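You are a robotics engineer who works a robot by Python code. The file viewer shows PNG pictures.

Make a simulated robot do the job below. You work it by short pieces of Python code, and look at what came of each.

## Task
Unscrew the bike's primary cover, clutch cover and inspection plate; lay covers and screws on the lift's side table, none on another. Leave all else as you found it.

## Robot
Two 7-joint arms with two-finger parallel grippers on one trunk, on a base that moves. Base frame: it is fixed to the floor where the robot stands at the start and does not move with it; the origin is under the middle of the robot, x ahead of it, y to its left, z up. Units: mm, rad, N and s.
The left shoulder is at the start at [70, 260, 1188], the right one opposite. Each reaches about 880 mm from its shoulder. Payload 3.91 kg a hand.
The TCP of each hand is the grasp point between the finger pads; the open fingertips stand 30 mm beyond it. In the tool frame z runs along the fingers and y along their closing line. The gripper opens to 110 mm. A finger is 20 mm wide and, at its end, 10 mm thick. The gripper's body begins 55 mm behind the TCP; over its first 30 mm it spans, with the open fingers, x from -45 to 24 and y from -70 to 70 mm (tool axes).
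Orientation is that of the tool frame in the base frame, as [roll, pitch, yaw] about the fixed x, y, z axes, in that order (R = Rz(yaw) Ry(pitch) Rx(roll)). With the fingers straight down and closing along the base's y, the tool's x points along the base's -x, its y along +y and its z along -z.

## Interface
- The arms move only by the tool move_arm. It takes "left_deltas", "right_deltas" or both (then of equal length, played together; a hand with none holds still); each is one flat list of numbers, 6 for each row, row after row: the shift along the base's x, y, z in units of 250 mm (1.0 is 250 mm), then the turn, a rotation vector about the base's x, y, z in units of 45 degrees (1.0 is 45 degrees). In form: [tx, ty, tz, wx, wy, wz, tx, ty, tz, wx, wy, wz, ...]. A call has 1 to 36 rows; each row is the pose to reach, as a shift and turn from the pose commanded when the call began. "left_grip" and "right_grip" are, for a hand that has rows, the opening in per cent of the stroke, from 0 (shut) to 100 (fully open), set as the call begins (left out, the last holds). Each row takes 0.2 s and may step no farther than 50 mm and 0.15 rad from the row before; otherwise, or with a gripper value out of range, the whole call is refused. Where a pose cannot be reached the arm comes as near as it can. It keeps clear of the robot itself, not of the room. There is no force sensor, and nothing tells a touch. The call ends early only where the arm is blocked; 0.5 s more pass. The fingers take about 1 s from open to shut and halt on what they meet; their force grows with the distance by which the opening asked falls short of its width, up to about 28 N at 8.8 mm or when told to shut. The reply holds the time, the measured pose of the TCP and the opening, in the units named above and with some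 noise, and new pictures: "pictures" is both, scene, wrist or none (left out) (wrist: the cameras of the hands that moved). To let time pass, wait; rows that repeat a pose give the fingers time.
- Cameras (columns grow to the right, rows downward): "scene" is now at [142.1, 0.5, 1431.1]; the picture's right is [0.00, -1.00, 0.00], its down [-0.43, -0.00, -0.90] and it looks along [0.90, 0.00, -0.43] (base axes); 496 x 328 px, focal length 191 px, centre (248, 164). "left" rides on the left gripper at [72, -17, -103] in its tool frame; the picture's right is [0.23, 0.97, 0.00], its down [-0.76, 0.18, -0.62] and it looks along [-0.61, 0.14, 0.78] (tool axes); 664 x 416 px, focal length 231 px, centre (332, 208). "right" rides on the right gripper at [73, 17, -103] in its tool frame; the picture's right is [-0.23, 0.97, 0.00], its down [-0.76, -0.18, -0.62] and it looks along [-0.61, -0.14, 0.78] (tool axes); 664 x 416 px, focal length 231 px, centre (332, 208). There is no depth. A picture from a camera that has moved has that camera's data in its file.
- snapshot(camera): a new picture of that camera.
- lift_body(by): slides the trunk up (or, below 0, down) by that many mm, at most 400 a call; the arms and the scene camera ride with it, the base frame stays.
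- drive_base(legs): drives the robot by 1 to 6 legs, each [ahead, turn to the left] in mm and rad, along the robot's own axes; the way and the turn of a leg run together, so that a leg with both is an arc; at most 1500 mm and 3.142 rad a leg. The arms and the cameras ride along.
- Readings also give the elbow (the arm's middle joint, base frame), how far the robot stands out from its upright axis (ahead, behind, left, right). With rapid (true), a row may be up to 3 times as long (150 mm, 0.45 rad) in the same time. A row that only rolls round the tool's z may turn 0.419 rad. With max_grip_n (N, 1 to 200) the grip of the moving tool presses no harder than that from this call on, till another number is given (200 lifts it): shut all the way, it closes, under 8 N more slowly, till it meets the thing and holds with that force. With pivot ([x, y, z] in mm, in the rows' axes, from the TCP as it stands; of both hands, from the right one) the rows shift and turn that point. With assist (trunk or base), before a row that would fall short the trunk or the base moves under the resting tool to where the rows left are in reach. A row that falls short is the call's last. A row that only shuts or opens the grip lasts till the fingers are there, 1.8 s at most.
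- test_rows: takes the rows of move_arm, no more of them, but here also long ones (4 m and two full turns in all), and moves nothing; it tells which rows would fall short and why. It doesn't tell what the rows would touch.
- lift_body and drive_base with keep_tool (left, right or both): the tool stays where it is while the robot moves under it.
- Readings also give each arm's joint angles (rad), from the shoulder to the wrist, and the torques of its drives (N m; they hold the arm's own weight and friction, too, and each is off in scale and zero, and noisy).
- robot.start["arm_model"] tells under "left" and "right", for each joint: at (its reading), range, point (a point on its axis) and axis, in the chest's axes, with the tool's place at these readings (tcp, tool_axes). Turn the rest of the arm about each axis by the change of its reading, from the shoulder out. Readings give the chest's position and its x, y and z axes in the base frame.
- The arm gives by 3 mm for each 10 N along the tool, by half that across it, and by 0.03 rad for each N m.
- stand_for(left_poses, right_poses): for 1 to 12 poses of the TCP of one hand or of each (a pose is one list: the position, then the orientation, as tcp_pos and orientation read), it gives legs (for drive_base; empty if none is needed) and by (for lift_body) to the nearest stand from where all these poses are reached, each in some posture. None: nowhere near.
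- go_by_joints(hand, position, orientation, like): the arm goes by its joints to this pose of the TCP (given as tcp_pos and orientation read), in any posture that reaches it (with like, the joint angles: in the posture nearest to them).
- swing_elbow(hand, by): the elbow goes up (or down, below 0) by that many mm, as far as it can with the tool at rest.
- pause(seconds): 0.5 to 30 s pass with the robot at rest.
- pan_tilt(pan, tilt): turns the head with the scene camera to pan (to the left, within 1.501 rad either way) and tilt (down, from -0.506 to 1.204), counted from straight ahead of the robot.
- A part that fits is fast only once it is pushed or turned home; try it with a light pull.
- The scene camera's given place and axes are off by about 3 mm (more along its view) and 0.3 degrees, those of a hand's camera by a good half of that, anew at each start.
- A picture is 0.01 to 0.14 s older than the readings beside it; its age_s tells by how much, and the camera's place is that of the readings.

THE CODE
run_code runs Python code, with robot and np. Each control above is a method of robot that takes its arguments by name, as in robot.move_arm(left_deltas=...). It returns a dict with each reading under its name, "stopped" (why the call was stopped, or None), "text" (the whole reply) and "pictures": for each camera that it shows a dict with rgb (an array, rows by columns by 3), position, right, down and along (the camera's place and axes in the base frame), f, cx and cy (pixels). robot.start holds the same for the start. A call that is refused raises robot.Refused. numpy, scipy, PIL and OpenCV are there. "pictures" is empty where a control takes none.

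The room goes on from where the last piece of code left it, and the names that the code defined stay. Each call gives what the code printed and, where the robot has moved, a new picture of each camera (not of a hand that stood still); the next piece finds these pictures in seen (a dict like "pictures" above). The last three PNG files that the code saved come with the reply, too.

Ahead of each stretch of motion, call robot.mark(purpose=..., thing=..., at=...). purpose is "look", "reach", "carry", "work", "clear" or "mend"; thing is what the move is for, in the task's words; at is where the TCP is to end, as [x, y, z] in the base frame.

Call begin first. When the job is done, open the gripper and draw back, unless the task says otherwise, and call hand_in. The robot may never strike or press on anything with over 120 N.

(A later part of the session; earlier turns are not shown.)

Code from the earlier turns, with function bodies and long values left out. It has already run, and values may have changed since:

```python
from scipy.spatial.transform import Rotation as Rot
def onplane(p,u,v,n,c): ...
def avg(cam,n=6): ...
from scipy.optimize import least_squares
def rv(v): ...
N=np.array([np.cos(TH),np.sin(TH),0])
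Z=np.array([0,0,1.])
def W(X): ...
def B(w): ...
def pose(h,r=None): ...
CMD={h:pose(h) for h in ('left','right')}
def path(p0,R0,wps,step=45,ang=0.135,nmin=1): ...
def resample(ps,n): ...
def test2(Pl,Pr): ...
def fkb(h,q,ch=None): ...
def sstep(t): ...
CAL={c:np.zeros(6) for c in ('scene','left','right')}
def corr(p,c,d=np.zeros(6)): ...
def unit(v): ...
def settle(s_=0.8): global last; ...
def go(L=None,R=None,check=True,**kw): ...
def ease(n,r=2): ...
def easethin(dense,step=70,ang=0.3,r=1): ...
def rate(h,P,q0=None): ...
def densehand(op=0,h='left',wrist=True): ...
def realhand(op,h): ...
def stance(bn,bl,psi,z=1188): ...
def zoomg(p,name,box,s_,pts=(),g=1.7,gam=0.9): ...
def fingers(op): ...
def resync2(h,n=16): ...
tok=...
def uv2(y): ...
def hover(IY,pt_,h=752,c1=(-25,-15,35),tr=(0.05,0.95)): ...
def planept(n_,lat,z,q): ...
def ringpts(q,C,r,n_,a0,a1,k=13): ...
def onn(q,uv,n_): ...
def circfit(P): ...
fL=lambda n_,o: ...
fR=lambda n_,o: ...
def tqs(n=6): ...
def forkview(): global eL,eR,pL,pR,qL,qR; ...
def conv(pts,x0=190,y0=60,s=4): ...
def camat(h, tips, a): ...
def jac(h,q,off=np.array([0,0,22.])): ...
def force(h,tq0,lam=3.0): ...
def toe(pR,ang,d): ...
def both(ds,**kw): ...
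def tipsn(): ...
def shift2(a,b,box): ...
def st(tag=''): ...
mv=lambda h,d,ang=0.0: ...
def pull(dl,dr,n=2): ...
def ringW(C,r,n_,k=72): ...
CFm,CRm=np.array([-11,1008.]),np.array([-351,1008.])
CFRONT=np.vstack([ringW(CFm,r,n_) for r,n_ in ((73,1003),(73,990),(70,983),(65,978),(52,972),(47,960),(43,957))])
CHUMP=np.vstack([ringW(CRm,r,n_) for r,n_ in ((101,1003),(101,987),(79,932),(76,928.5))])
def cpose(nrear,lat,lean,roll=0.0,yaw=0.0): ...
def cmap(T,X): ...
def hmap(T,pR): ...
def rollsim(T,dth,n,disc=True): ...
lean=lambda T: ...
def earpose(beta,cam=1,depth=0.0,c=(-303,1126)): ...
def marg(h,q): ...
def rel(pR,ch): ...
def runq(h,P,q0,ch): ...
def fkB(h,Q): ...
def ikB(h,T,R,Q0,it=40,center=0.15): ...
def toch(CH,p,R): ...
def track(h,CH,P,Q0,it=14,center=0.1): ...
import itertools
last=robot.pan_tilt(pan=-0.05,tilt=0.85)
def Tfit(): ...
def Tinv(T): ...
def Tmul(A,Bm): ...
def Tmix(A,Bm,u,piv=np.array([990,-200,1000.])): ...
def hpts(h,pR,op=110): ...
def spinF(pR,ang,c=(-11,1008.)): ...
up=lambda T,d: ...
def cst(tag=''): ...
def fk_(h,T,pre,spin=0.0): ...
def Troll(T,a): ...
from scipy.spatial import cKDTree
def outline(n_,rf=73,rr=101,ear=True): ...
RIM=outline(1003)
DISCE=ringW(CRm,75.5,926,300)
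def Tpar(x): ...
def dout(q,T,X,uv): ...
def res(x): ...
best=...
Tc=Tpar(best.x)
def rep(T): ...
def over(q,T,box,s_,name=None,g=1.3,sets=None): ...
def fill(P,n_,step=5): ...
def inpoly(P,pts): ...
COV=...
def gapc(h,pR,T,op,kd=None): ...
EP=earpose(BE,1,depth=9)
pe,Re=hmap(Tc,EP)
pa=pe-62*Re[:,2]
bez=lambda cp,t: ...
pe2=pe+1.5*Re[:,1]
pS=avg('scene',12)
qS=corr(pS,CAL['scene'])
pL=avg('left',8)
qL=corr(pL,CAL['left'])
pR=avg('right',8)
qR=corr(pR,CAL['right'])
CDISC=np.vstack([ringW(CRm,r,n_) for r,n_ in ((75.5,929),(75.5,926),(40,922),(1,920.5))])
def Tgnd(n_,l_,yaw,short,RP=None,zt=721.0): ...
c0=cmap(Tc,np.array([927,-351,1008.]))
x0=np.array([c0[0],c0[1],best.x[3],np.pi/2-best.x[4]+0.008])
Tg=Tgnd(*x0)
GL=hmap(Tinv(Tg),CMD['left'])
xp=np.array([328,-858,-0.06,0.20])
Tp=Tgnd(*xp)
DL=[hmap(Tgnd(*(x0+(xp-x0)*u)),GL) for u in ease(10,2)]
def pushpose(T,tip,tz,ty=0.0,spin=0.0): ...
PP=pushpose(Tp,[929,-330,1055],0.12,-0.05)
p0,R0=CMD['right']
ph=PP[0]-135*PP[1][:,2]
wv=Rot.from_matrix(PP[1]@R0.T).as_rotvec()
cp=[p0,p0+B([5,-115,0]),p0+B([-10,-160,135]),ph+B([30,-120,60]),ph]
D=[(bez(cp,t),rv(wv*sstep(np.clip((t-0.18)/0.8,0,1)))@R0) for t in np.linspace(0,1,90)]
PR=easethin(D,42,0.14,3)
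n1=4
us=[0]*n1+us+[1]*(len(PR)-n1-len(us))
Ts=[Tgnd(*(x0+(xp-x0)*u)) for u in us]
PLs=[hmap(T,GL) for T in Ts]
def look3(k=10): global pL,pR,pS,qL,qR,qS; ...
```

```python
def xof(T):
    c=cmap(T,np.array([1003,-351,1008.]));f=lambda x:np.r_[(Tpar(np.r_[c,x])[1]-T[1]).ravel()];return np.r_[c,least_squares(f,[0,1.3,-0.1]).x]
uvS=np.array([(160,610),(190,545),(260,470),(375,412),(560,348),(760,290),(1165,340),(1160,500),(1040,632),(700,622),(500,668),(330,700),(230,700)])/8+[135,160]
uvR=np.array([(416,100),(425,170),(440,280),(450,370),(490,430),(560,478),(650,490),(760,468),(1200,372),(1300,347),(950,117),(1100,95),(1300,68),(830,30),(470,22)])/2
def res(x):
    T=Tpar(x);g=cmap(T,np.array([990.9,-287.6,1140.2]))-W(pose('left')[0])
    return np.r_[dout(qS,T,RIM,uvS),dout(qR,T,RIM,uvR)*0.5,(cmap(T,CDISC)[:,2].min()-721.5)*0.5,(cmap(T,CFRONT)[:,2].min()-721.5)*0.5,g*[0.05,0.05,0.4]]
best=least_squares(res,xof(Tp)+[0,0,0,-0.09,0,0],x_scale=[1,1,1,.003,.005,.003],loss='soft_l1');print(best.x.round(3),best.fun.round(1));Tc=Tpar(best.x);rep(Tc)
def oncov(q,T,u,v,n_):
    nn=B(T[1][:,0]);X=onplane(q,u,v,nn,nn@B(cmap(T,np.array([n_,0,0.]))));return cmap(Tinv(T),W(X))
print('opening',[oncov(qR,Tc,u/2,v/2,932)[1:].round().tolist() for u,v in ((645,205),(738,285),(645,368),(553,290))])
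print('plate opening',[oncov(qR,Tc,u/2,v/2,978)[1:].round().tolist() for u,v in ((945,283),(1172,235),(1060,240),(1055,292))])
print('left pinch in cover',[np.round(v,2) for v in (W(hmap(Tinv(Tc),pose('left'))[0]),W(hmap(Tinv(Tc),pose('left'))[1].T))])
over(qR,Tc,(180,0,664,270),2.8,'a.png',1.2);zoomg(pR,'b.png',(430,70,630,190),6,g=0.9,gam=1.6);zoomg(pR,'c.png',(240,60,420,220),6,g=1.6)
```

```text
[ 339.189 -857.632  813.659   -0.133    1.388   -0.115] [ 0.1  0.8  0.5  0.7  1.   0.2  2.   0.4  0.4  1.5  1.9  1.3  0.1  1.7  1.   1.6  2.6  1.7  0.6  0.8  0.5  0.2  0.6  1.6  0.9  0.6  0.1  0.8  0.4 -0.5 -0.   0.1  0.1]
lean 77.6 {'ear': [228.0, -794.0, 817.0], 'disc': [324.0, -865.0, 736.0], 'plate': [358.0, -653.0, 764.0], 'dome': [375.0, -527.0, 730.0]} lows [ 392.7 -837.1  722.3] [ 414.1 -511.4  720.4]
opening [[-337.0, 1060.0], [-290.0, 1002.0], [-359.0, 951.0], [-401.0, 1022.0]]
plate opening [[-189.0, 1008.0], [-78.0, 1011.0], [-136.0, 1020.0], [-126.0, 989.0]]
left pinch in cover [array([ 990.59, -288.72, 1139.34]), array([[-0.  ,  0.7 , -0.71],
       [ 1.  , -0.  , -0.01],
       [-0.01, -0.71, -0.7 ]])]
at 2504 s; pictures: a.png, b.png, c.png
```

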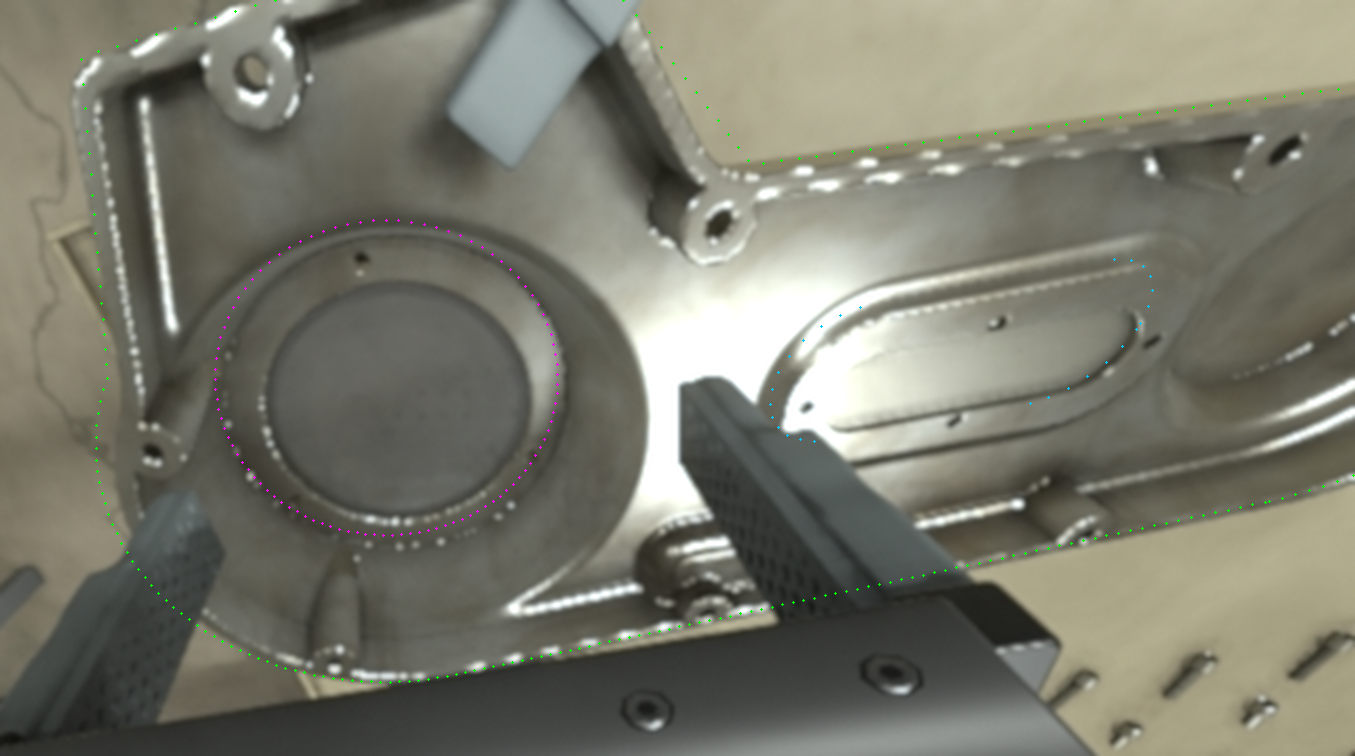

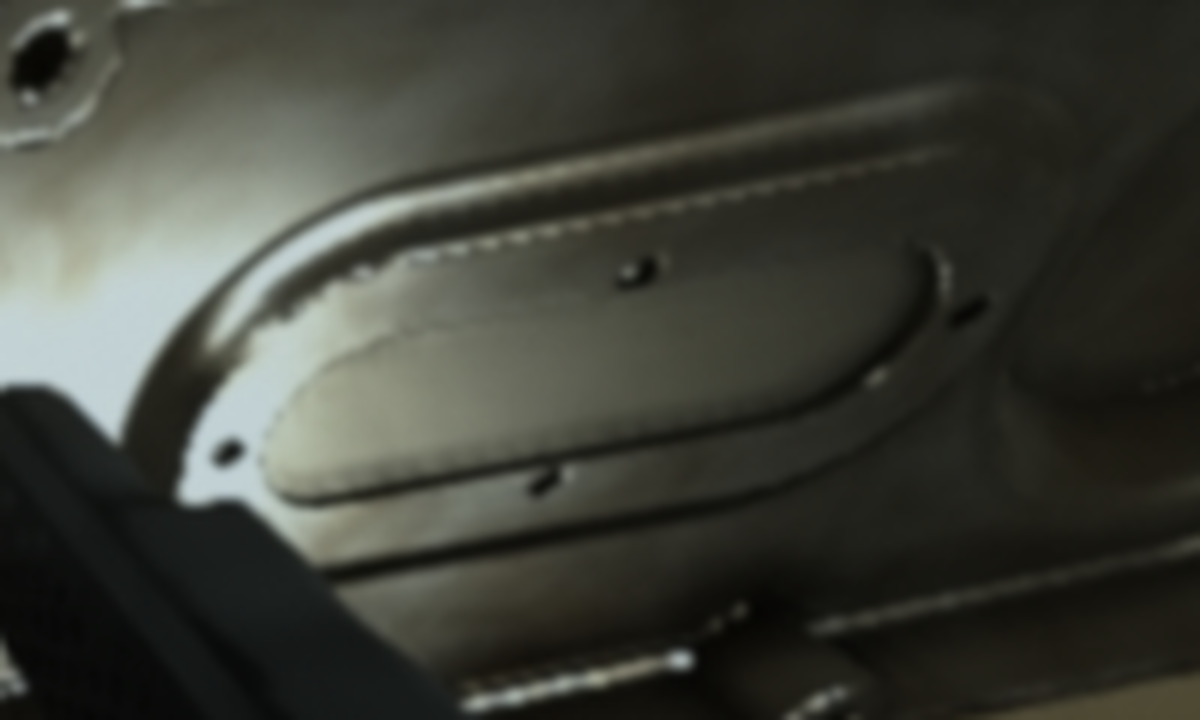

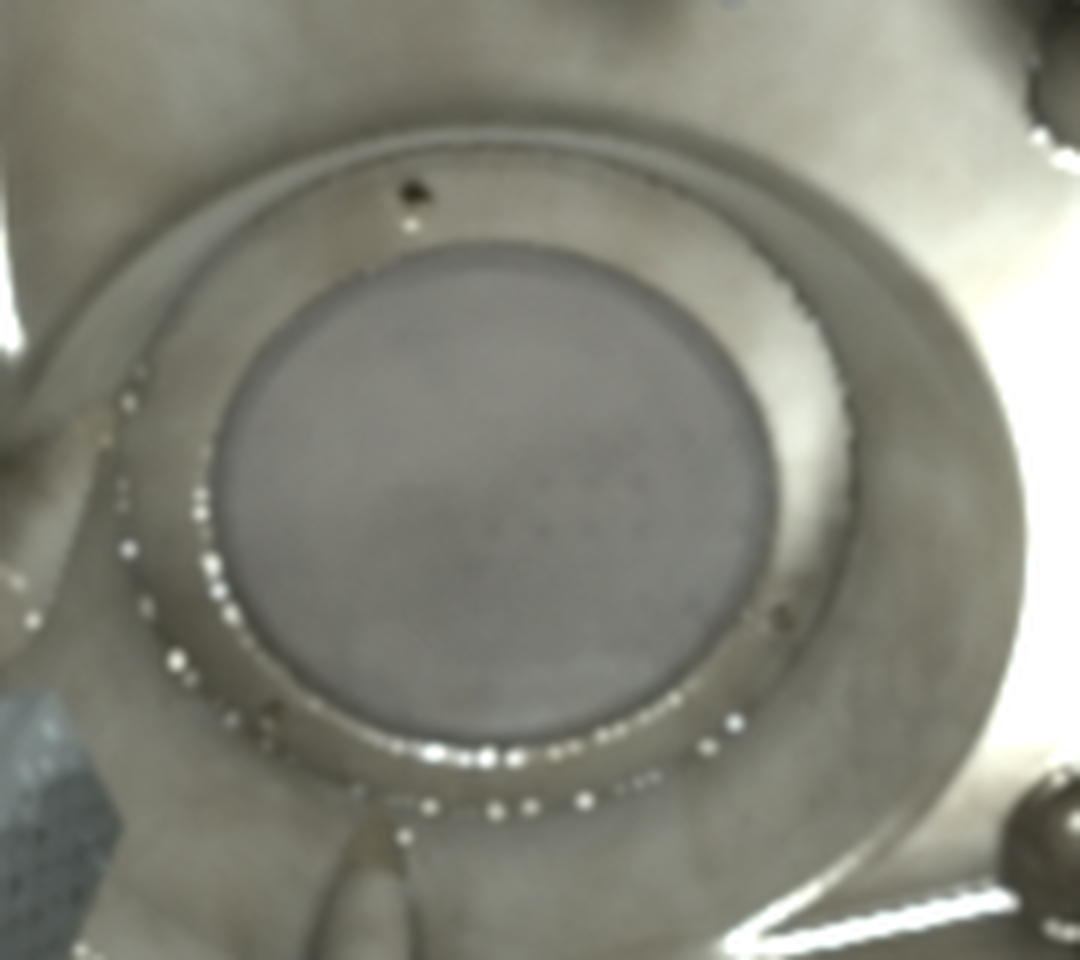

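```python
GL=hmap(Tinv(Tc),CMD['left']);KC=cKDTree(COV[COV[:,0]>985])
lh=hpts('left',pose('left'),29);KLH=cKDTree(W(pose('left')[0]+np.vstack([realhand(29,'left'),fingers(29),densehand(29,'left') if False else fingers(29)])@pose('left')[1].T))
for tz,ty,sp in ((0.12,-0.05,0),(0.05,-0.05,0),(0.05,-0.05,0.3),(0.05,-0.05,-0.3),(0.1,-0.1,0.5),(0.1,-0.1,-0.5)):
    P_=pushpose(Tc,[929,-328,1041],tz,ty,sp);P2=(P_[0]+25*P_[1][:,2],P_[1]);ps=path(*CMD['right'],[(P_[0]-70*P_[1][:,2],P_[1]),P_,P2],step=30,ang=0.12)
    print(tz,ty,sp,'hands',KLH.query(hpts('right',P_,0))[0].min().round(),KLH.query(hpts('right',P2,0))[0].min().round(),'rim',gapc('right',P_,Tc,0,KC)[:2],gapc('right',P2,Tc,0,KC)[:2],tok('right',ps),rate('right',ps)['q'],W(P_[1][:,0]).round(2))
```

```text
0.12 -0.05 0 hands 21.0 1.0 rim (np.float64(30.9), [24.0, -60.0, -55.0]) (np.float64(15.2), [88.0, 2.0, -92.0]) True [ 1.25 -0.06 -2.16  1.22 -1.02 -0.08  2.74] [-0.99  0.15  0.06]
0.05 -0.05 0 hands 29.0 6.0 rim (np.float64(33.5), [24.0, -60.0, -55.0]) (np.float64(24.2), [88.0, 2.0, -92.0]) True [ 1.25 -0.08 -2.17  1.14 -1.04  0.02  2.7 ] [-0.98  0.15  0.13]
0.05 -0.05 0.3 hands 30.0 6.0 rim (np.float64(35.4), [24.0, -60.0, -55.0]) (np.float64(24.9), [88.0, 32.0, -92.0]) True [ 1.15 -0.03 -1.92  1.07 -1.21 -0.15  2.85] [-0.89  0.43  0.11]
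0.05 -0.05 -0.3 hands 30.0 10.0 rim (np.float64(39.2), [24.0, -60.0, -55.0]) (np.float64(21.0), [88.0, 32.0, -92.0]) True [ 1.27 -0.09 -2.22  1.15 -1.01  0.05  2.43] [-0.98 -0.15  0.15]
0.1 -0.1 0.5 hands 28.0 5.0 rim (np.float64(31.7), [-24.0, -60.0, -55.0]) (np.float64(25.3), [88.0, 32.0, -92.0]) False [ 0.99  0.06 -1.55  1.1  -1.34 -0.46  2.9 ] [-0.79  0.61  0.06]
0.1 -0.1 -0.5 hands 15.0 14.0 rim (np.float64(36.4), [88.0, 32.0, -92.0]) (np.float64(13.0), [88.0, 32.0, -92.0]) True [ 1.28 -0.05 -2.22  1.24 -0.93 -0.02  2.26] [-0.94 -0.34  0.08]
at 2504 s; pictures: scene
```

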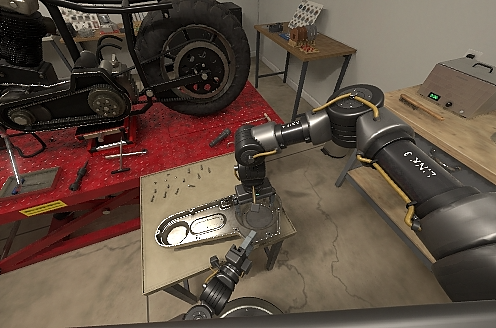

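```python
PP=pushpose(Tc,[929,-328,1041],0.04,-0.05,-0.3);pp,Rp=PP;zp=Rp[:,2];p0,R0=CMD['right'];wv=Rot.from_matrix(Rp@R0.T).as_rotvec();pt=pp-9*zp
robot.mark(purpose='reach',thing='clutch cover (from inside the primary cover)',at=[float(x) for x in pp])
us=(0.03,0.1,0.2,0.33,0.48,0.65,0.82,0.95,1)
go(R=[(p0+(pt-p0)*u,rv(wv*min(1,u*1.6))@R0) for u in us],rg=0);settle(0.5)
TQ0={h:np.array(last[h+'_joint torques']) for h in CMD}
def jt(h): return fkb(h,np.array(last[h+'_joint angles']))[0]
J0={h:jt(h)-CMD[h][0] for h in CMD}
def ps_(tag=''):
    dr=(jt('right')-CMD['right'][0]-J0['right']);dl=(jt('left')-CMD['left'][0]-J0['left'])
    print(tag,last['stopped'],'R dev',W(dr).round(1),'depth %.1f'%((jt('right')-J0['right']-pp)@zp),'F',force('right',TQ0['right'])[0],'| L dev',W(dl).round(1),'F',force('left',TQ0['left'])[0],'grip',last['left_gripper_width'],'tq56',last['left_joint torques'][4:6]);return -dr@zp,dl[2]
for d in (-3,2,6):
    go(R=[(pp+d*zp,Rp)],quiet=True);a,b=ps_('d %g'%d)
    if a>2.5: break
look3(6);over(qR,Tc,(100,0,600,300),2.6,'a.png',1.5);zoomg(pL,'b.png',(100,0,560,290),2.6,g=1.4)
```

```text
t=2506.4 stopped=None
 left W=[ 217.1 -777.7  818.2] err=[ 1.4  0.6 -2.2] rot=[0.009 0.005 0.003] grip=29.0 q=[-0.07  0.26 -1.14  1.64  0.52  0.1  -1.22]
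 right W=[ 301.8 -836.7  782.6] err=[ 0.2 -1.9 -0.6] rot=[-0.002 -0.005 -0.005] grip=0.1 q=[ 1.34 -0.07 -2.17  1.24 -1.06  0.06  2.47]
d -3 None R dev [ 0.   0.7 -0.8] depth -2.3 F [-1. -1.  1.] | L dev [-0.  -0.1 -0. ] F [ 0. -0. -1.] grip 29.0 tq56 [-0.17, 3.13]
d 2 None R dev [0.6 1.3 1.2] depth 0.7 F [ 2.  0. -4.] | L dev [-0.4 -0.4  0.7] F [-1. -1.  1.] grip 29.0 tq56 [0.03, 3.35]
d 6 None R dev [ 1.  -1.   3.6] depth 2.4 F [ -1.  -1. -10.] | L dev [-1.1 -2.3 -2. ] F [0. 1. 6.] grip 29.0 tq56 [0.17, 3.91]
at 2509 s; pictures: scene, right, a.png, b.png
```

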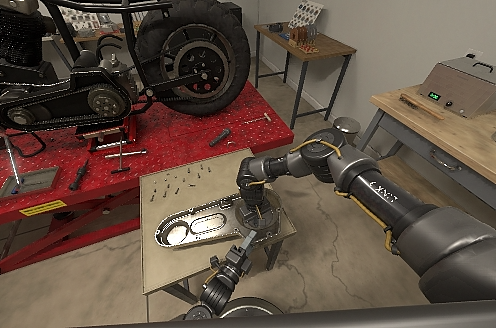

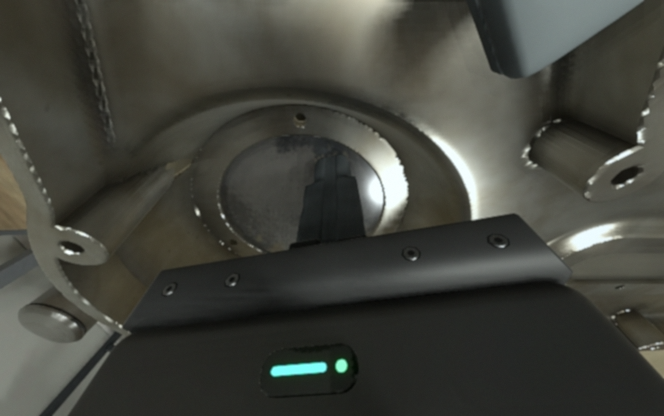

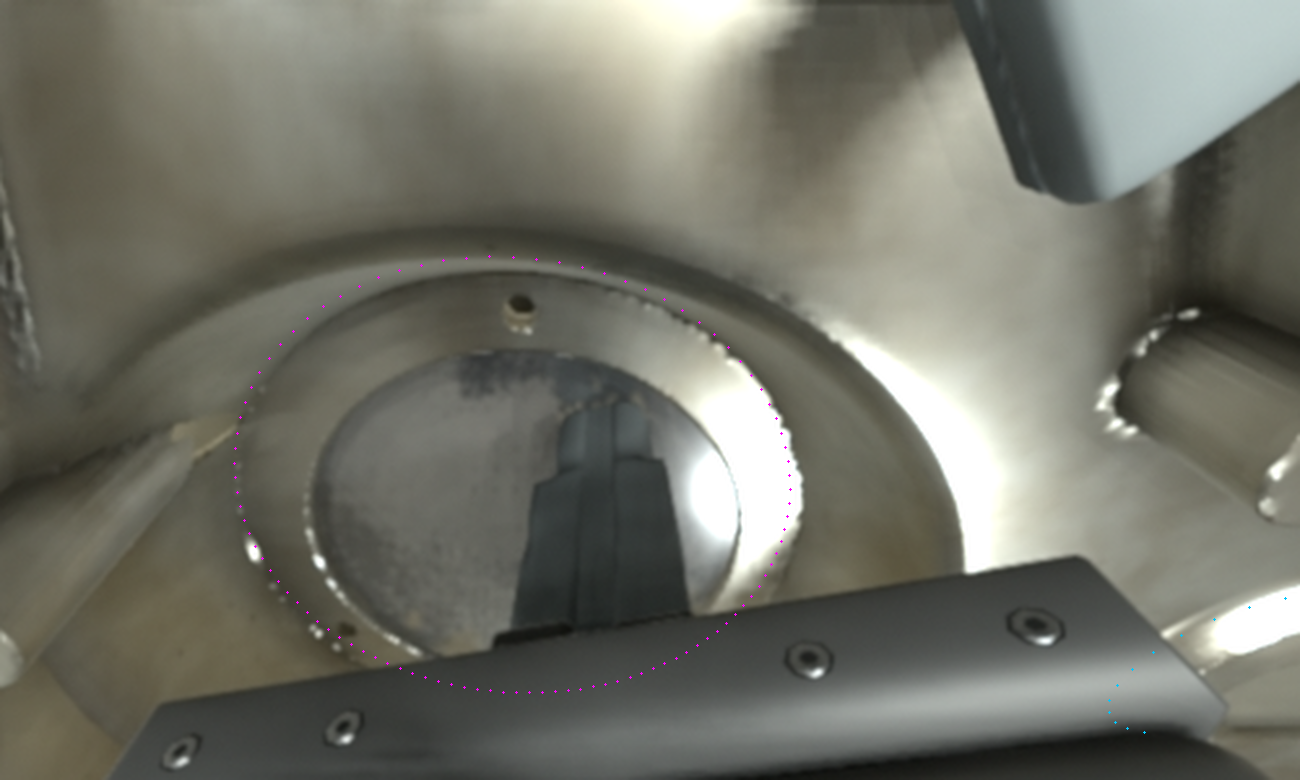

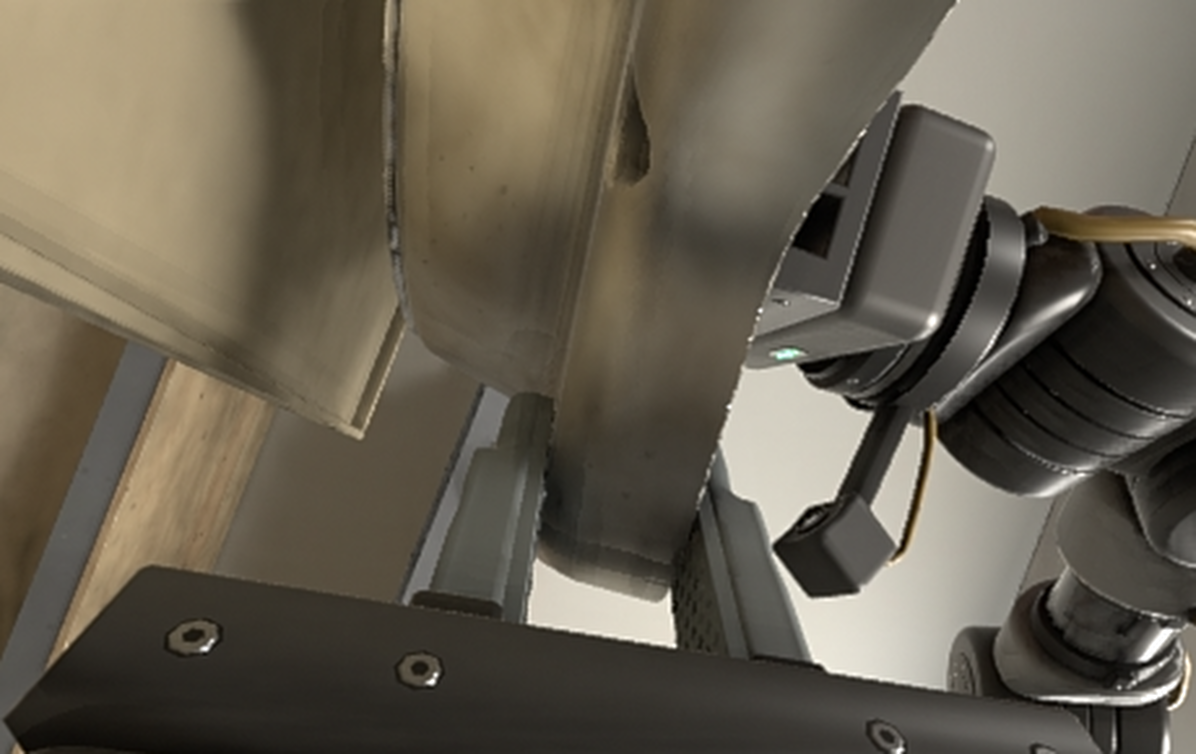

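```python
robot.mark(purpose='work',thing='clutch cover: push it out of the primary cover',at=[float(x) for x in pp+20*zp])
L0=CMD['left'];prev=3.6;d=6
def lup(k): return (L0[0]+k*L0[1][:,1],L0[1])
for i in range(6):
    d+=4;go(L=[lup((d-6)*0.25)],R=[(pp+d*zp,Rp)],quiet=True);a,b=ps_('d %g'%d)
    if a<prev-0.5 or last['stopped'] or force('left',TQ0['left'])[0][2]<3: break
    prev=a
look3(6);over(qR,Tc,(100,0,600,300),2.6,'a.png',1.5);zoomg(pL,'b.png',(100,0,560,290),2.6,g=1.4);over(qS,Tc,(135,160,295,260),8,'c.png',g=1.0)
```

```text
d 10 None R dev [ 2.2 -1.   7.4] depth 2.4 F [  1.   0. -21.] | L dev [-1.3 -2.7 -2.6] F [-0. -1.  8.] grip 29.0 tq56 [0.63, 4.76]
d 14 None R dev [ 2.1 -0.2 12. ] depth 1.8 F [  1.  -1. -27.] | L dev [-2.6 -2.4 -3.6] F [ 1.  0. 16.] grip 29.0 tq56 [0.43, 5.63]
d 18 None R dev [ 3.   0.6 15.6] depth 2.1 F [  0.   0. -36.] | L dev [-2.7 -2.2 -4.9] F [ 3.  3. 21.] grip 29.0 tq56 [1.26, 6.41]
d 22 None R dev [ 3.8  0.9 19. ] depth 2.7 F [  3.  -0. -45.] | L dev [-2.8 -1.5 -6.5] F [ 1.  2. 24.] grip 29.0 tq56 [1.68, 7.28]
d 26 None R dev [ 2.1  1.5 21.8] depth 4.1 F [  4.  -0. -53.] | L dev [-4.2 -0.7 -8.5] F [ 3. -0. 29.] grip 29.0 tq56 [1.69, 8.0]
TEXT: ['stopped in row 1 (right hand): the arm was blocked; the commanded pose is now the measured one']
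STOPPED stopped in row 1 (right hand): the arm was blocked; the commanded pose is now the measured one
t=2512.5 stopped=stopped in row 1 (right hand): the arm was blocked; the commanded pose is now the measured one
 left W=[ 217.2 -778.   814.7] err=[  0.3  -0.3 -11.6] rot=[ 0.009 -0.011  0.004] grip=29.0 q=[-0.06  0.26 -1.14  1.62  0.53  0.12 -1.22]
 right W=[ 301.9 -837.2  772.8] err=[ 6.2 -0.7 28.1] rot=[-0.016  0.018 -0.012] grip=0.7 q=[ 1.3  -0.1  -2.17  1.15 -1.09  0.08  2.43]
Traceback (most recent call last):
  File "code860", line 5, in <module>
    d+=4;go(L=[lup((d-6)*0.25)],R=[(pp+d*zp,Rp)],quiet=True);a,b=ps_('d %g'%d)
         ~~^^^^^^^^^^^^^^^^^^^^^^^^^^^^^^^^^^^^^^^^^^^^^^^^^
  File "code134", line 12, in go
    return _go(L=L,R=R,**kw)
  File "code521", line 3, in _go
    r=_go0(L=L,R=R,**kw)
  File "code91", line 21, in go
    print('STOPPED',r['stopped']);show(r);raise RuntimeError('stopped')
                                          ^^^^^^^^^^^^^^^^^^^^^^^^^^^^^
RuntimeError: stopped
at 2512 s; pictures: scene
```

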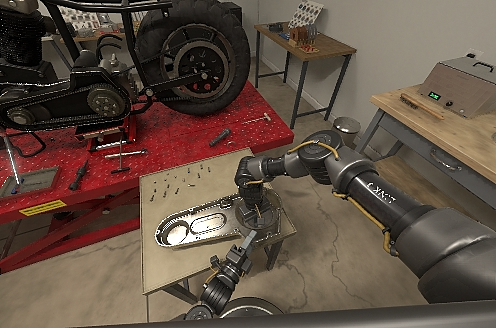

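```python
print(last['text'][:300]);settle(0.5)
for h in CMD: print(h,W(pose(h)[0]).round(1),W(CMD[h][0]).round(1),force(h,TQ0[h])[0],np.round(last[h+'_joint torques'],1))
look3(8);over(qR,Tc,(100,0,600,300),2.6,'a.png',1.5);zoomg(pL,'b.png',(180,0,420,240),4,g=1.6);over(qS,Tc,(135,160,295,260),8,'c.png',g=1.0)
```

```text
time: 2512.5
left_tcp_pos: [355.3, -725.4, 814.7]
left_orientation: [1.614, 0.2, 0.821]
left_gripper_width: 29.0
left_joint angles: [-0.065, 0.258, -1.138, 1.618, 0.527, 0.12, -1.22]
left_joint torques: [7.39, -5.67, 2.72, 12.11, 0.75, 3.23, 0.25]
left_elbow: [98.0, -331.4, 918.1]
right_tcp_pos: [44
left [ 216.7 -778.6  814.5] [ 216.8 -777.7  826.3] [ 5.  2. -3.] [ 5.8 -3.8  2.9 10.4  1.2  2.5  0.3]
right [ 301.6 -835.9  772.1] [ 295.7 -836.5  744.7] [-1.  2. -7.] [13.5 -3.8  3.   0.5  0.5  0.5  0.3]
at 2513 s; pictures: scene, a.png, b.png, c.png
```

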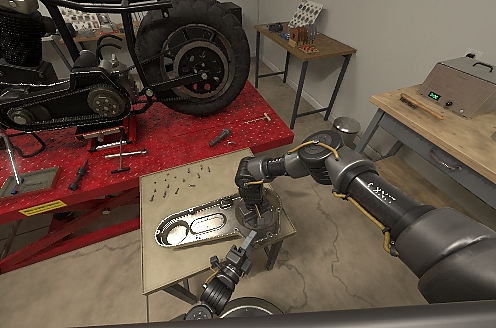

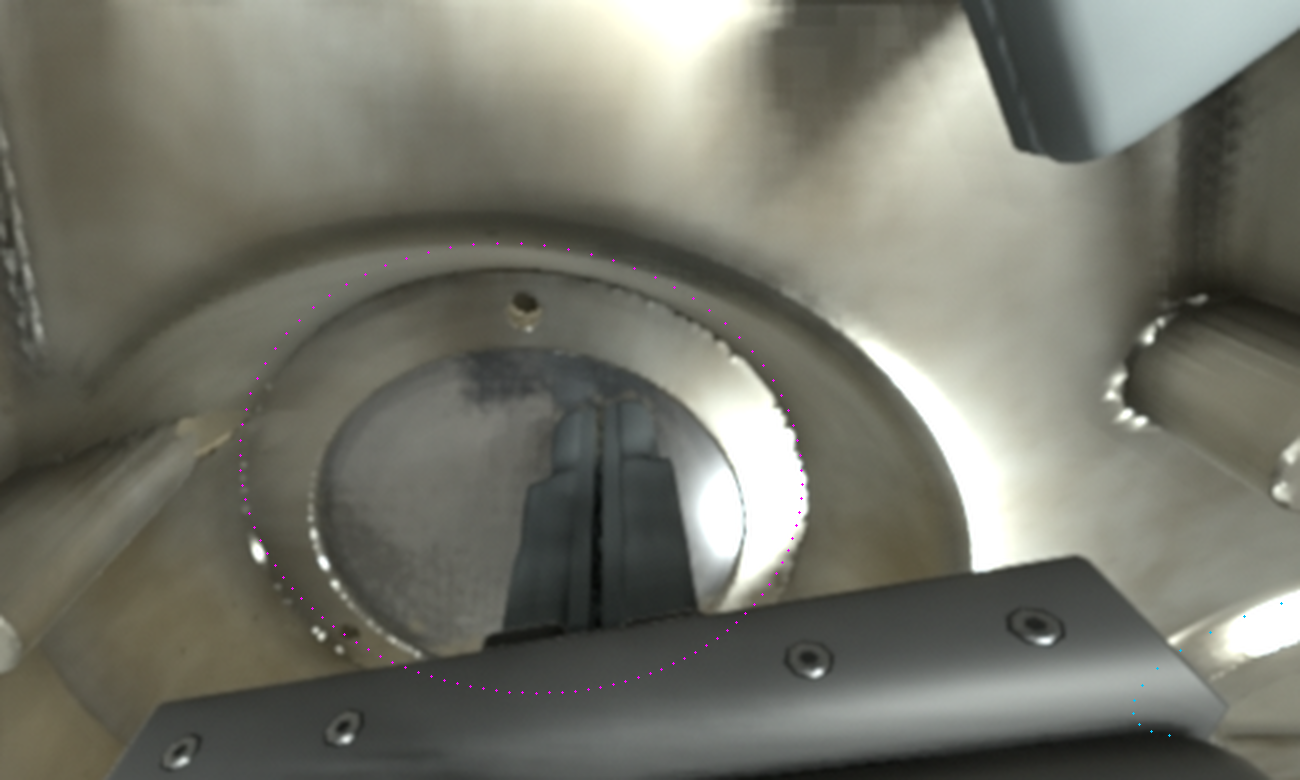

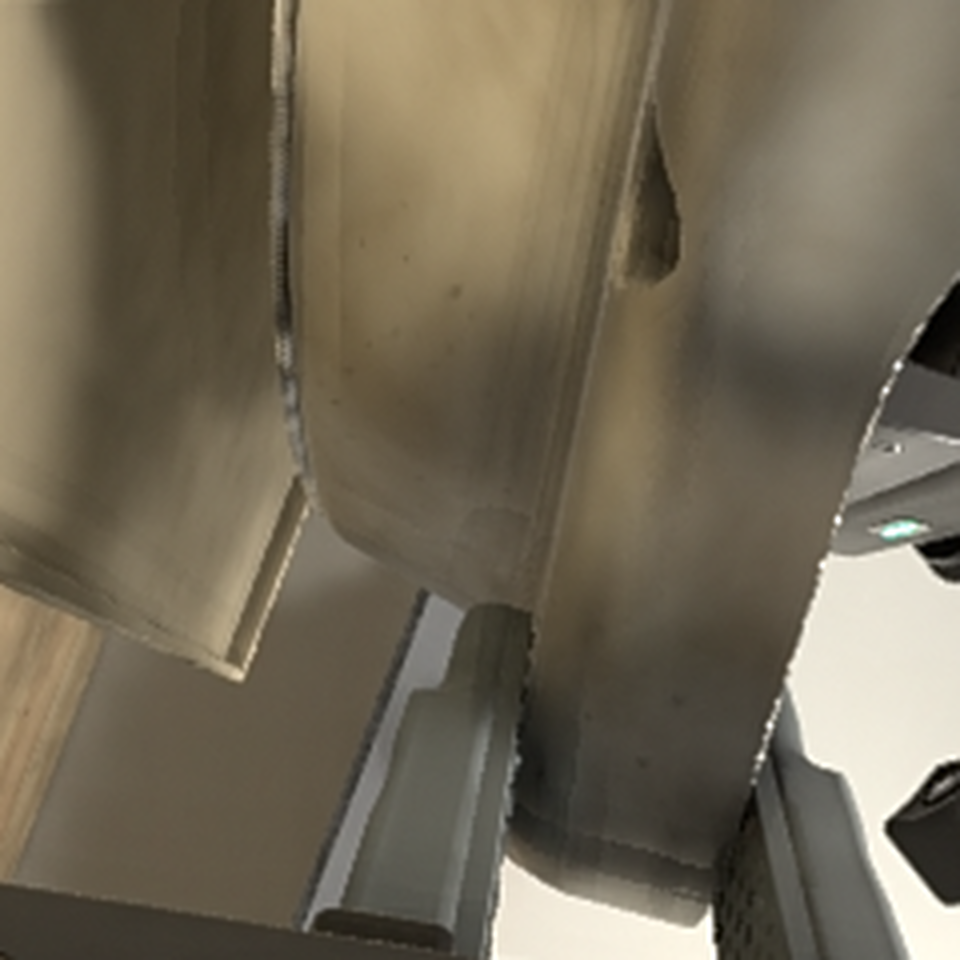

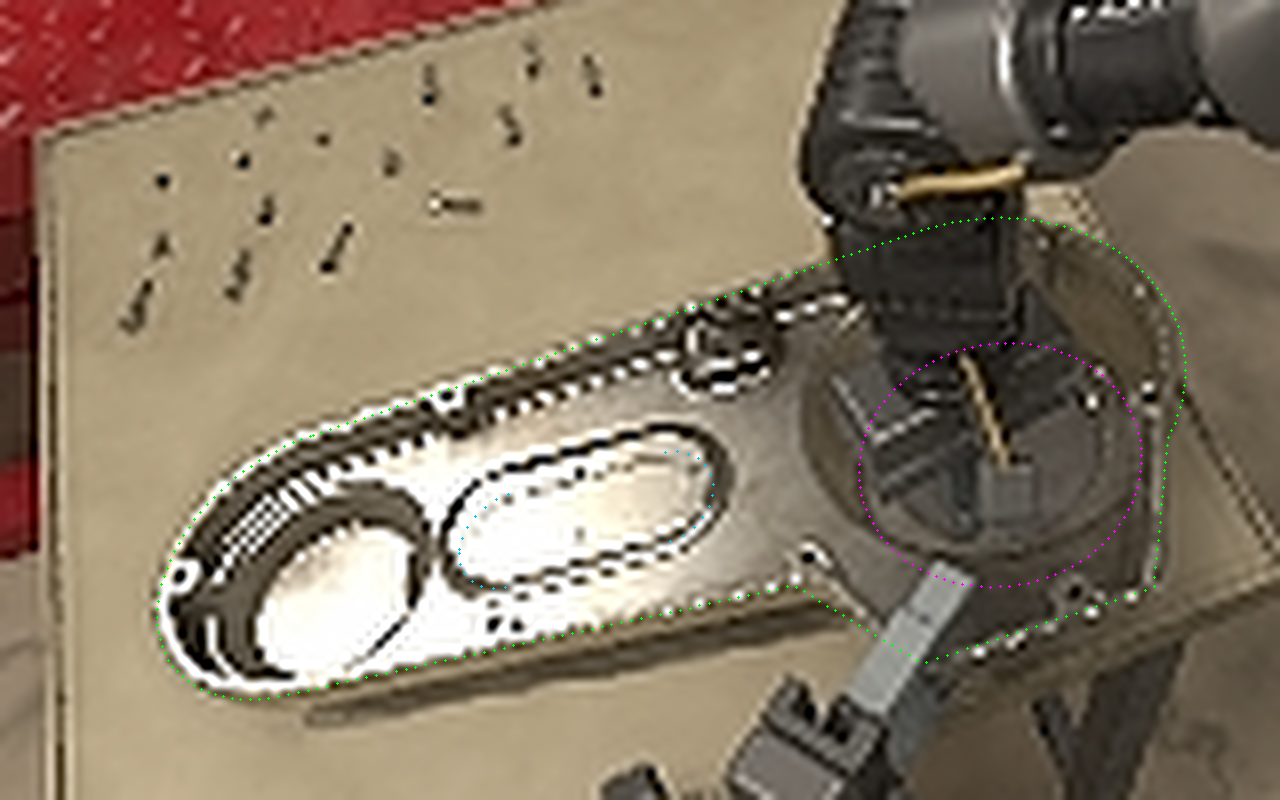

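```python
resync2('right');resync2('left')
def wallpose(ang,tilt,fwd,cam,depth=38,r=95.0,c=(-351,1008.),n_=992.):
    """pinch on the wall at angle ang; hand leans outward by tilt and along the wall toward the ear side by fwd"""
    a=np.radians(ang);o=B([0,np.cos(a),np.sin(a)]);t=B([0,-np.sin(a),np.cos(a)]);t=t if t@Z>0 else -t
    z=-N*np.cos(tilt)-o*np.sin(tilt);y=o*np.cos(tilt)-N*np.sin(tilt);z=z*np.cos(fwd)-t*np.sin(fwd);x=np.cross(y,z)
    if (x@t>0)!=(cam>0): x,y=-x,-y
    return B([n_,*c])+r*o+(depth-30)*z,np.stack([x,y,z],1)
Tf=Tgnd(324,-860,-0.04,0.0);rep(Tf)
Tfin=Tgnd(578,-862,0.31,0.0,RP=CHUMP);rep(Tfin)
G=list(itertools.product((-123,),(-642,),(-0.317,-0.15,0,0.12),(1290,1210,1130,1050)));CH=[stance(*g) for g in G];K_=len(G)
def bestm(h,P,seeds):
    best=None
    for sd in seeds:
        Q0,_,_=track(h,CH,P[:1],np.tile(sd,(K_,1)).astype(float),it=50);Q,m,el=track(h,CH,P,Q0[0],it=16);mm=m.min(0)
        if best is None: best=[mm,Q[0]]
        else: b=mm>best[0];best=[np.where(b,mm,best[0]),np.where(b[:,None],Q[0],best[1])]
    return best
SD=[[1.3,0.2,-2,1.2,-1,0,2.4],[1.3,0.2,-2,1.2,-1,0,-0.6],[1.3,0.2,-2,1.2,-1,0,0.9],[1.3,0.2,-2,1.2,-1,0,-2.4],[0.4,0.2,-0.4,1.4,0,-1.5,0],[0.4,0.2,-0.4,1.4,0,-1.5,1.6],[0.4,0.2,-0.4,1.4,0,-1.5,-1.6]]
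print('stances',[g[2:] for g in G])
for fwd in (0.15,0.45):
    for cam in (1,-1):
        wp=wallpose(166,0.22,fwd,cam);b=bestm('right',[hmap(Tmix(Tf,Tfin,u),wp) for u in (0,0.33,0.66,1)],SD);print('R',fwd,cam,b[0].round(2),b[1][6].round(2))
for sp in (0,np.pi/2,-np.pi/2,np.pi):
    for nm,tip in (('disc',[929,-315,1015]),('plate',[977,-136,1006])):
        b=bestm('left',[pushpose(Tf,tip,0.1,0.1,sp)],SD);print('L',nm,round(sp,1),W(pushpose(Tf,tip,0.1,0.1,sp)[1][:,0]).round(1),b[0].round(2),b[1][6].round(2))
```

```text
lean 84.2 {'ear': [208.0, -801.0, 788.0], 'disc': [324.0, -860.0, 726.0], 'plate': [329.0, -646.0, 757.0], 'dome': [338.0, -519.0, 725.0]} lows [ 325.6 -820.7  721. ] [ 339.4 -476.2  721. ]
lean 84.7 {'ear': [449.0, -847.0, 785.0], 'disc': [578.0, -862.0, 723.0], 'plate': [509.0, -660.0, 756.0], 'dome': [474.0, -537.0, 725.0]} lows [ 566.  -824.5  717.9] [ 460.8 -496.2  721. ]
stances [(-0.317, 1290), (-0.317, 1210), (-0.317, 1130), (-0.317, 1050), (-0.15, 1290), (-0.15, 1210), (-0.15, 1130), (-0.15, 1050), (0, 1290), (0, 1210), (0, 1130), (0, 1050), (0.12, 1290), (0.12, 1210), (0.12, 1130), (0.12, 1050)]
R 0.15 1 [-0.78 -0.45 -0.8  -2.21 -0.37  0.05 -0.22 -0.57  0.29  0.05 -0.46 -0.82  0.33  0.03 -0.56 -0.91] [ 1.55  0.71 -1.83  2.12 -1.21 -0.33  3.  ]
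R 0.15 -1 [-0.85 -0.46 -1.01 -2.2  -0.33 -0.03  0.12  0.21  0.24  0.4   0.25  0.15  0.49  0.32  0.15  0.04] [ 1.69  0.67 -2.05  2.13 -1.04 -0.31 -0.05]
R 0.45 1 [-0.35  0.18  0.12 -0.66  0.34  0.21  0.1  -0.96  0.51  0.27  0.08 -0.8   0.45  0.21  0.04 -0.91] [ 0.13  0.12 -0.21  2.28  0.26 -1.91  0.17]
R 0.45 -1 [-0.44  0.04  0.35  0.28  0.23  0.4   0.23  0.12  0.51  0.29  0.1  -0.18  0.45  0.21  0.01 -0.93] [ 1.66  0.62 -2.12  2.28 -1.08 -0.75  0.14]
L disc 0 [-1.   0.  -0.1] [ 0.29  0.21  0.29  0.37  0.24  0.14  0.15  0.18  0.06  0.08  0.03  0.01 -0.73 -0.64 -0.59 -0.53] [ 1.65 -0.25 -2.13  1.52 -0.84 -0.06 -2.81]
L plate 0 [-1.   0.  -0.1] [0.31 0.06 0.19 0.24 0.28 0.09 0.11 0.2  0.34 0.13 0.05 0.12 0.36 0.16 0.01 0.07] [ 1.74  0.22 -2.16  2.02 -0.83 -0.22 -2.9 ]
L disc 1.6 [ 0.   1.  -0.2] [ 0.42  0.41  0.39  0.39  0.23  0.23  0.22  0.21  0.06  0.06  0.06  0.06 -0.71 -0.71 -0.66 -0.61] [ 1.51 -0.19 -1.92  1.48 -1.06 -0.17  1.78]
L plate 1.6 [ 0.   1.  -0.2] [0.55 0.49 0.34 0.24 0.53 0.49 0.48 0.41 0.51 0.49 0.49 0.51 0.4  0.39 0.38 0.39] [ 1.64  0.28 -2.01  2.01 -0.98 -0.25  1.78]
L disc -1.6 [-0.  -1.   0.2] [ 0.41  0.4   0.39  0.39  0.24  0.22  0.21  0.21  0.06  0.06  0.05  0.05 -0.89 -0.67 -0.67 -0.62] [ 1.51 -0.19 -1.92  1.48 -1.05 -0.17 -1.36]
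L plate -1.6 [-0.  -1.   0.2] [0.56 0.49 0.34 0.24 0.54 0.5  0.49 0.41 0.52 0.49 0.49 0.51 0.39 0.39 0.38 0.39] [ 1.65  0.28 -2.01  2.01 -0.98 -0.25 -1.36]
L disc 3.1 [ 1.  -0.   0.1] [ 0.42  0.4   0.39  0.39  0.23  0.23  0.21  0.21  0.06  0.07  0.06  0.06 -0.71 -0.7  -0.66 -0.62] [ 1.51 -0.19 -1.92  1.48 -1.05 -0.17  0.21]
L plate 3.1 [ 1.  -0.   0.1] [0.55 0.49 0.34 0.24 0.54 0.5  0.49 0.41 0.51 0.49 0.49 0.51 0.4  0.39 0.38 0.39] [ 1.65  0.28 -2.01  2.01 -0.98 -0.25  0.21]
at 2513 s; pictures: none, as the robot has not moved
```

```python
xc=xof(Tc);c0=cmap(Tc,np.array([927,-351,1008.]));x0=np.array([c0[0],c0[1],xc[3],np.pi/2-xc[4]-0.02]);Tg=Tgnd(*x0);GL=hmap(Tinv(Tg),CMD['left']);print(W(GL[0]).round(1))
xf=np.array([322,-858,-0.02,0.0]);us=[0,0]+list(ease(9,2));Ts=[Tgnd(*(x0+(xf-x0)*u)) for u in us];Tf=Ts[-1];PLs=[hmap(T,GL) for T in Ts]
WP=wallpose(178,0.08,0.42,1,depth=34,r=91);pw,Rw=hmap(Tf,WP);pw0=pw-72*Rw[:,2];p0,R0=CMD['right'];wv=Rot.from_matrix(Rw@R0.T).as_rotvec();print(W(wv).round(2),W(pw0).round())
cp=[p0,p0-95*R0[:,2],pw0+B([10,45,25]),pw0];D=[(bez(cp,t),rv(wv*sstep(np.clip((t-0.1)/0.9,0,1)))@R0) for t in np.linspace(0,1,60)];PR=resample(easethin(D,24,0.1,3),len(PLs))
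print(len(PR),[float(gapc('right',a,T,50,cKDTree(COV))[0]) for a,T in zip(PR,Ts)],[round(cKDTree(hpts('left',a,29)).query(hpts('right',b,50))[0].min()) for a,b in zip(PLs,PR)])
print(rate('right',PR+[(pw,Rw)]),hpts('left',PLs[-1],29)[:,2].min(),(lambda P:P[P[:,0]>210][:,2].min())(hpts('left',PLs[-1],66)))
t=test2(PLs+[PLs[-1]]*2,PR+path(pw0,Rw,[(pw,Rw)]));print(t[:400])
if 'every row' in t:
    robot.mark(purpose='reach',thing='primary cover (its rear wall)',at=[float(x) for x in pw])
    go(L=PLs,R=PR,rg=50);settle(0.5);print(force('left',TQ0['left']))
    look3(8);over(qR,Tf,(0,0,664,330),2,'a.png',1.3);zoomg(pL,'b.png',(100,0,560,290),2.6,g=1.4);over(qS,Tf,(135,160,295,260),8,'c.png',g=1.0)
```

```text
[ 992.3 -289.2 1137.9]
[ 0.04 -0.6  -0.18] [ 289. -939.  866.]
12 [7.2, 11.9, 20.9, 33.9, 51.1, 44.5, 38.8, 33.4, 28.7, 25.9, 25.5] [34, 38, 48, 50, 58, 69, 81, 93, 106, 115, 116]
{'n': 13, 'err': np.float64(0.0), 'marg': np.float64(0.19), 'travel': np.float64(1.9), 'maxstep': np.float64(0.25), 'q': array([ 1.35,  0.36, -2.17,  1.71, -0.68, -0.66,  2.51])} 719.4770724871314 745.211766977554
every row is in reach
t=2515.9 stopped=None
 left W=[ 196.9 -785.6  788.6] err=[ 3.4  1.7 -0.1] rot=[0.    0.007 0.004] grip=29.0 q=[-0.12  0.11 -1.13  1.37  0.68  0.38 -1.32]
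 right W=[ 289.2 -941.   862.3] err=[-0.1 -2.  -3.6] rot=[0.003 0.005 0.003] grip=54.7 q=[ 1.42  0.43 -2.06  1.95 -0.92 -0.72  2.69]
(array([-7., -3., -8.]), array([-0.46, -0.54,  1.73]))
at 2516 s; pictures: scene, right, left, a.png, b.png, c.png
```

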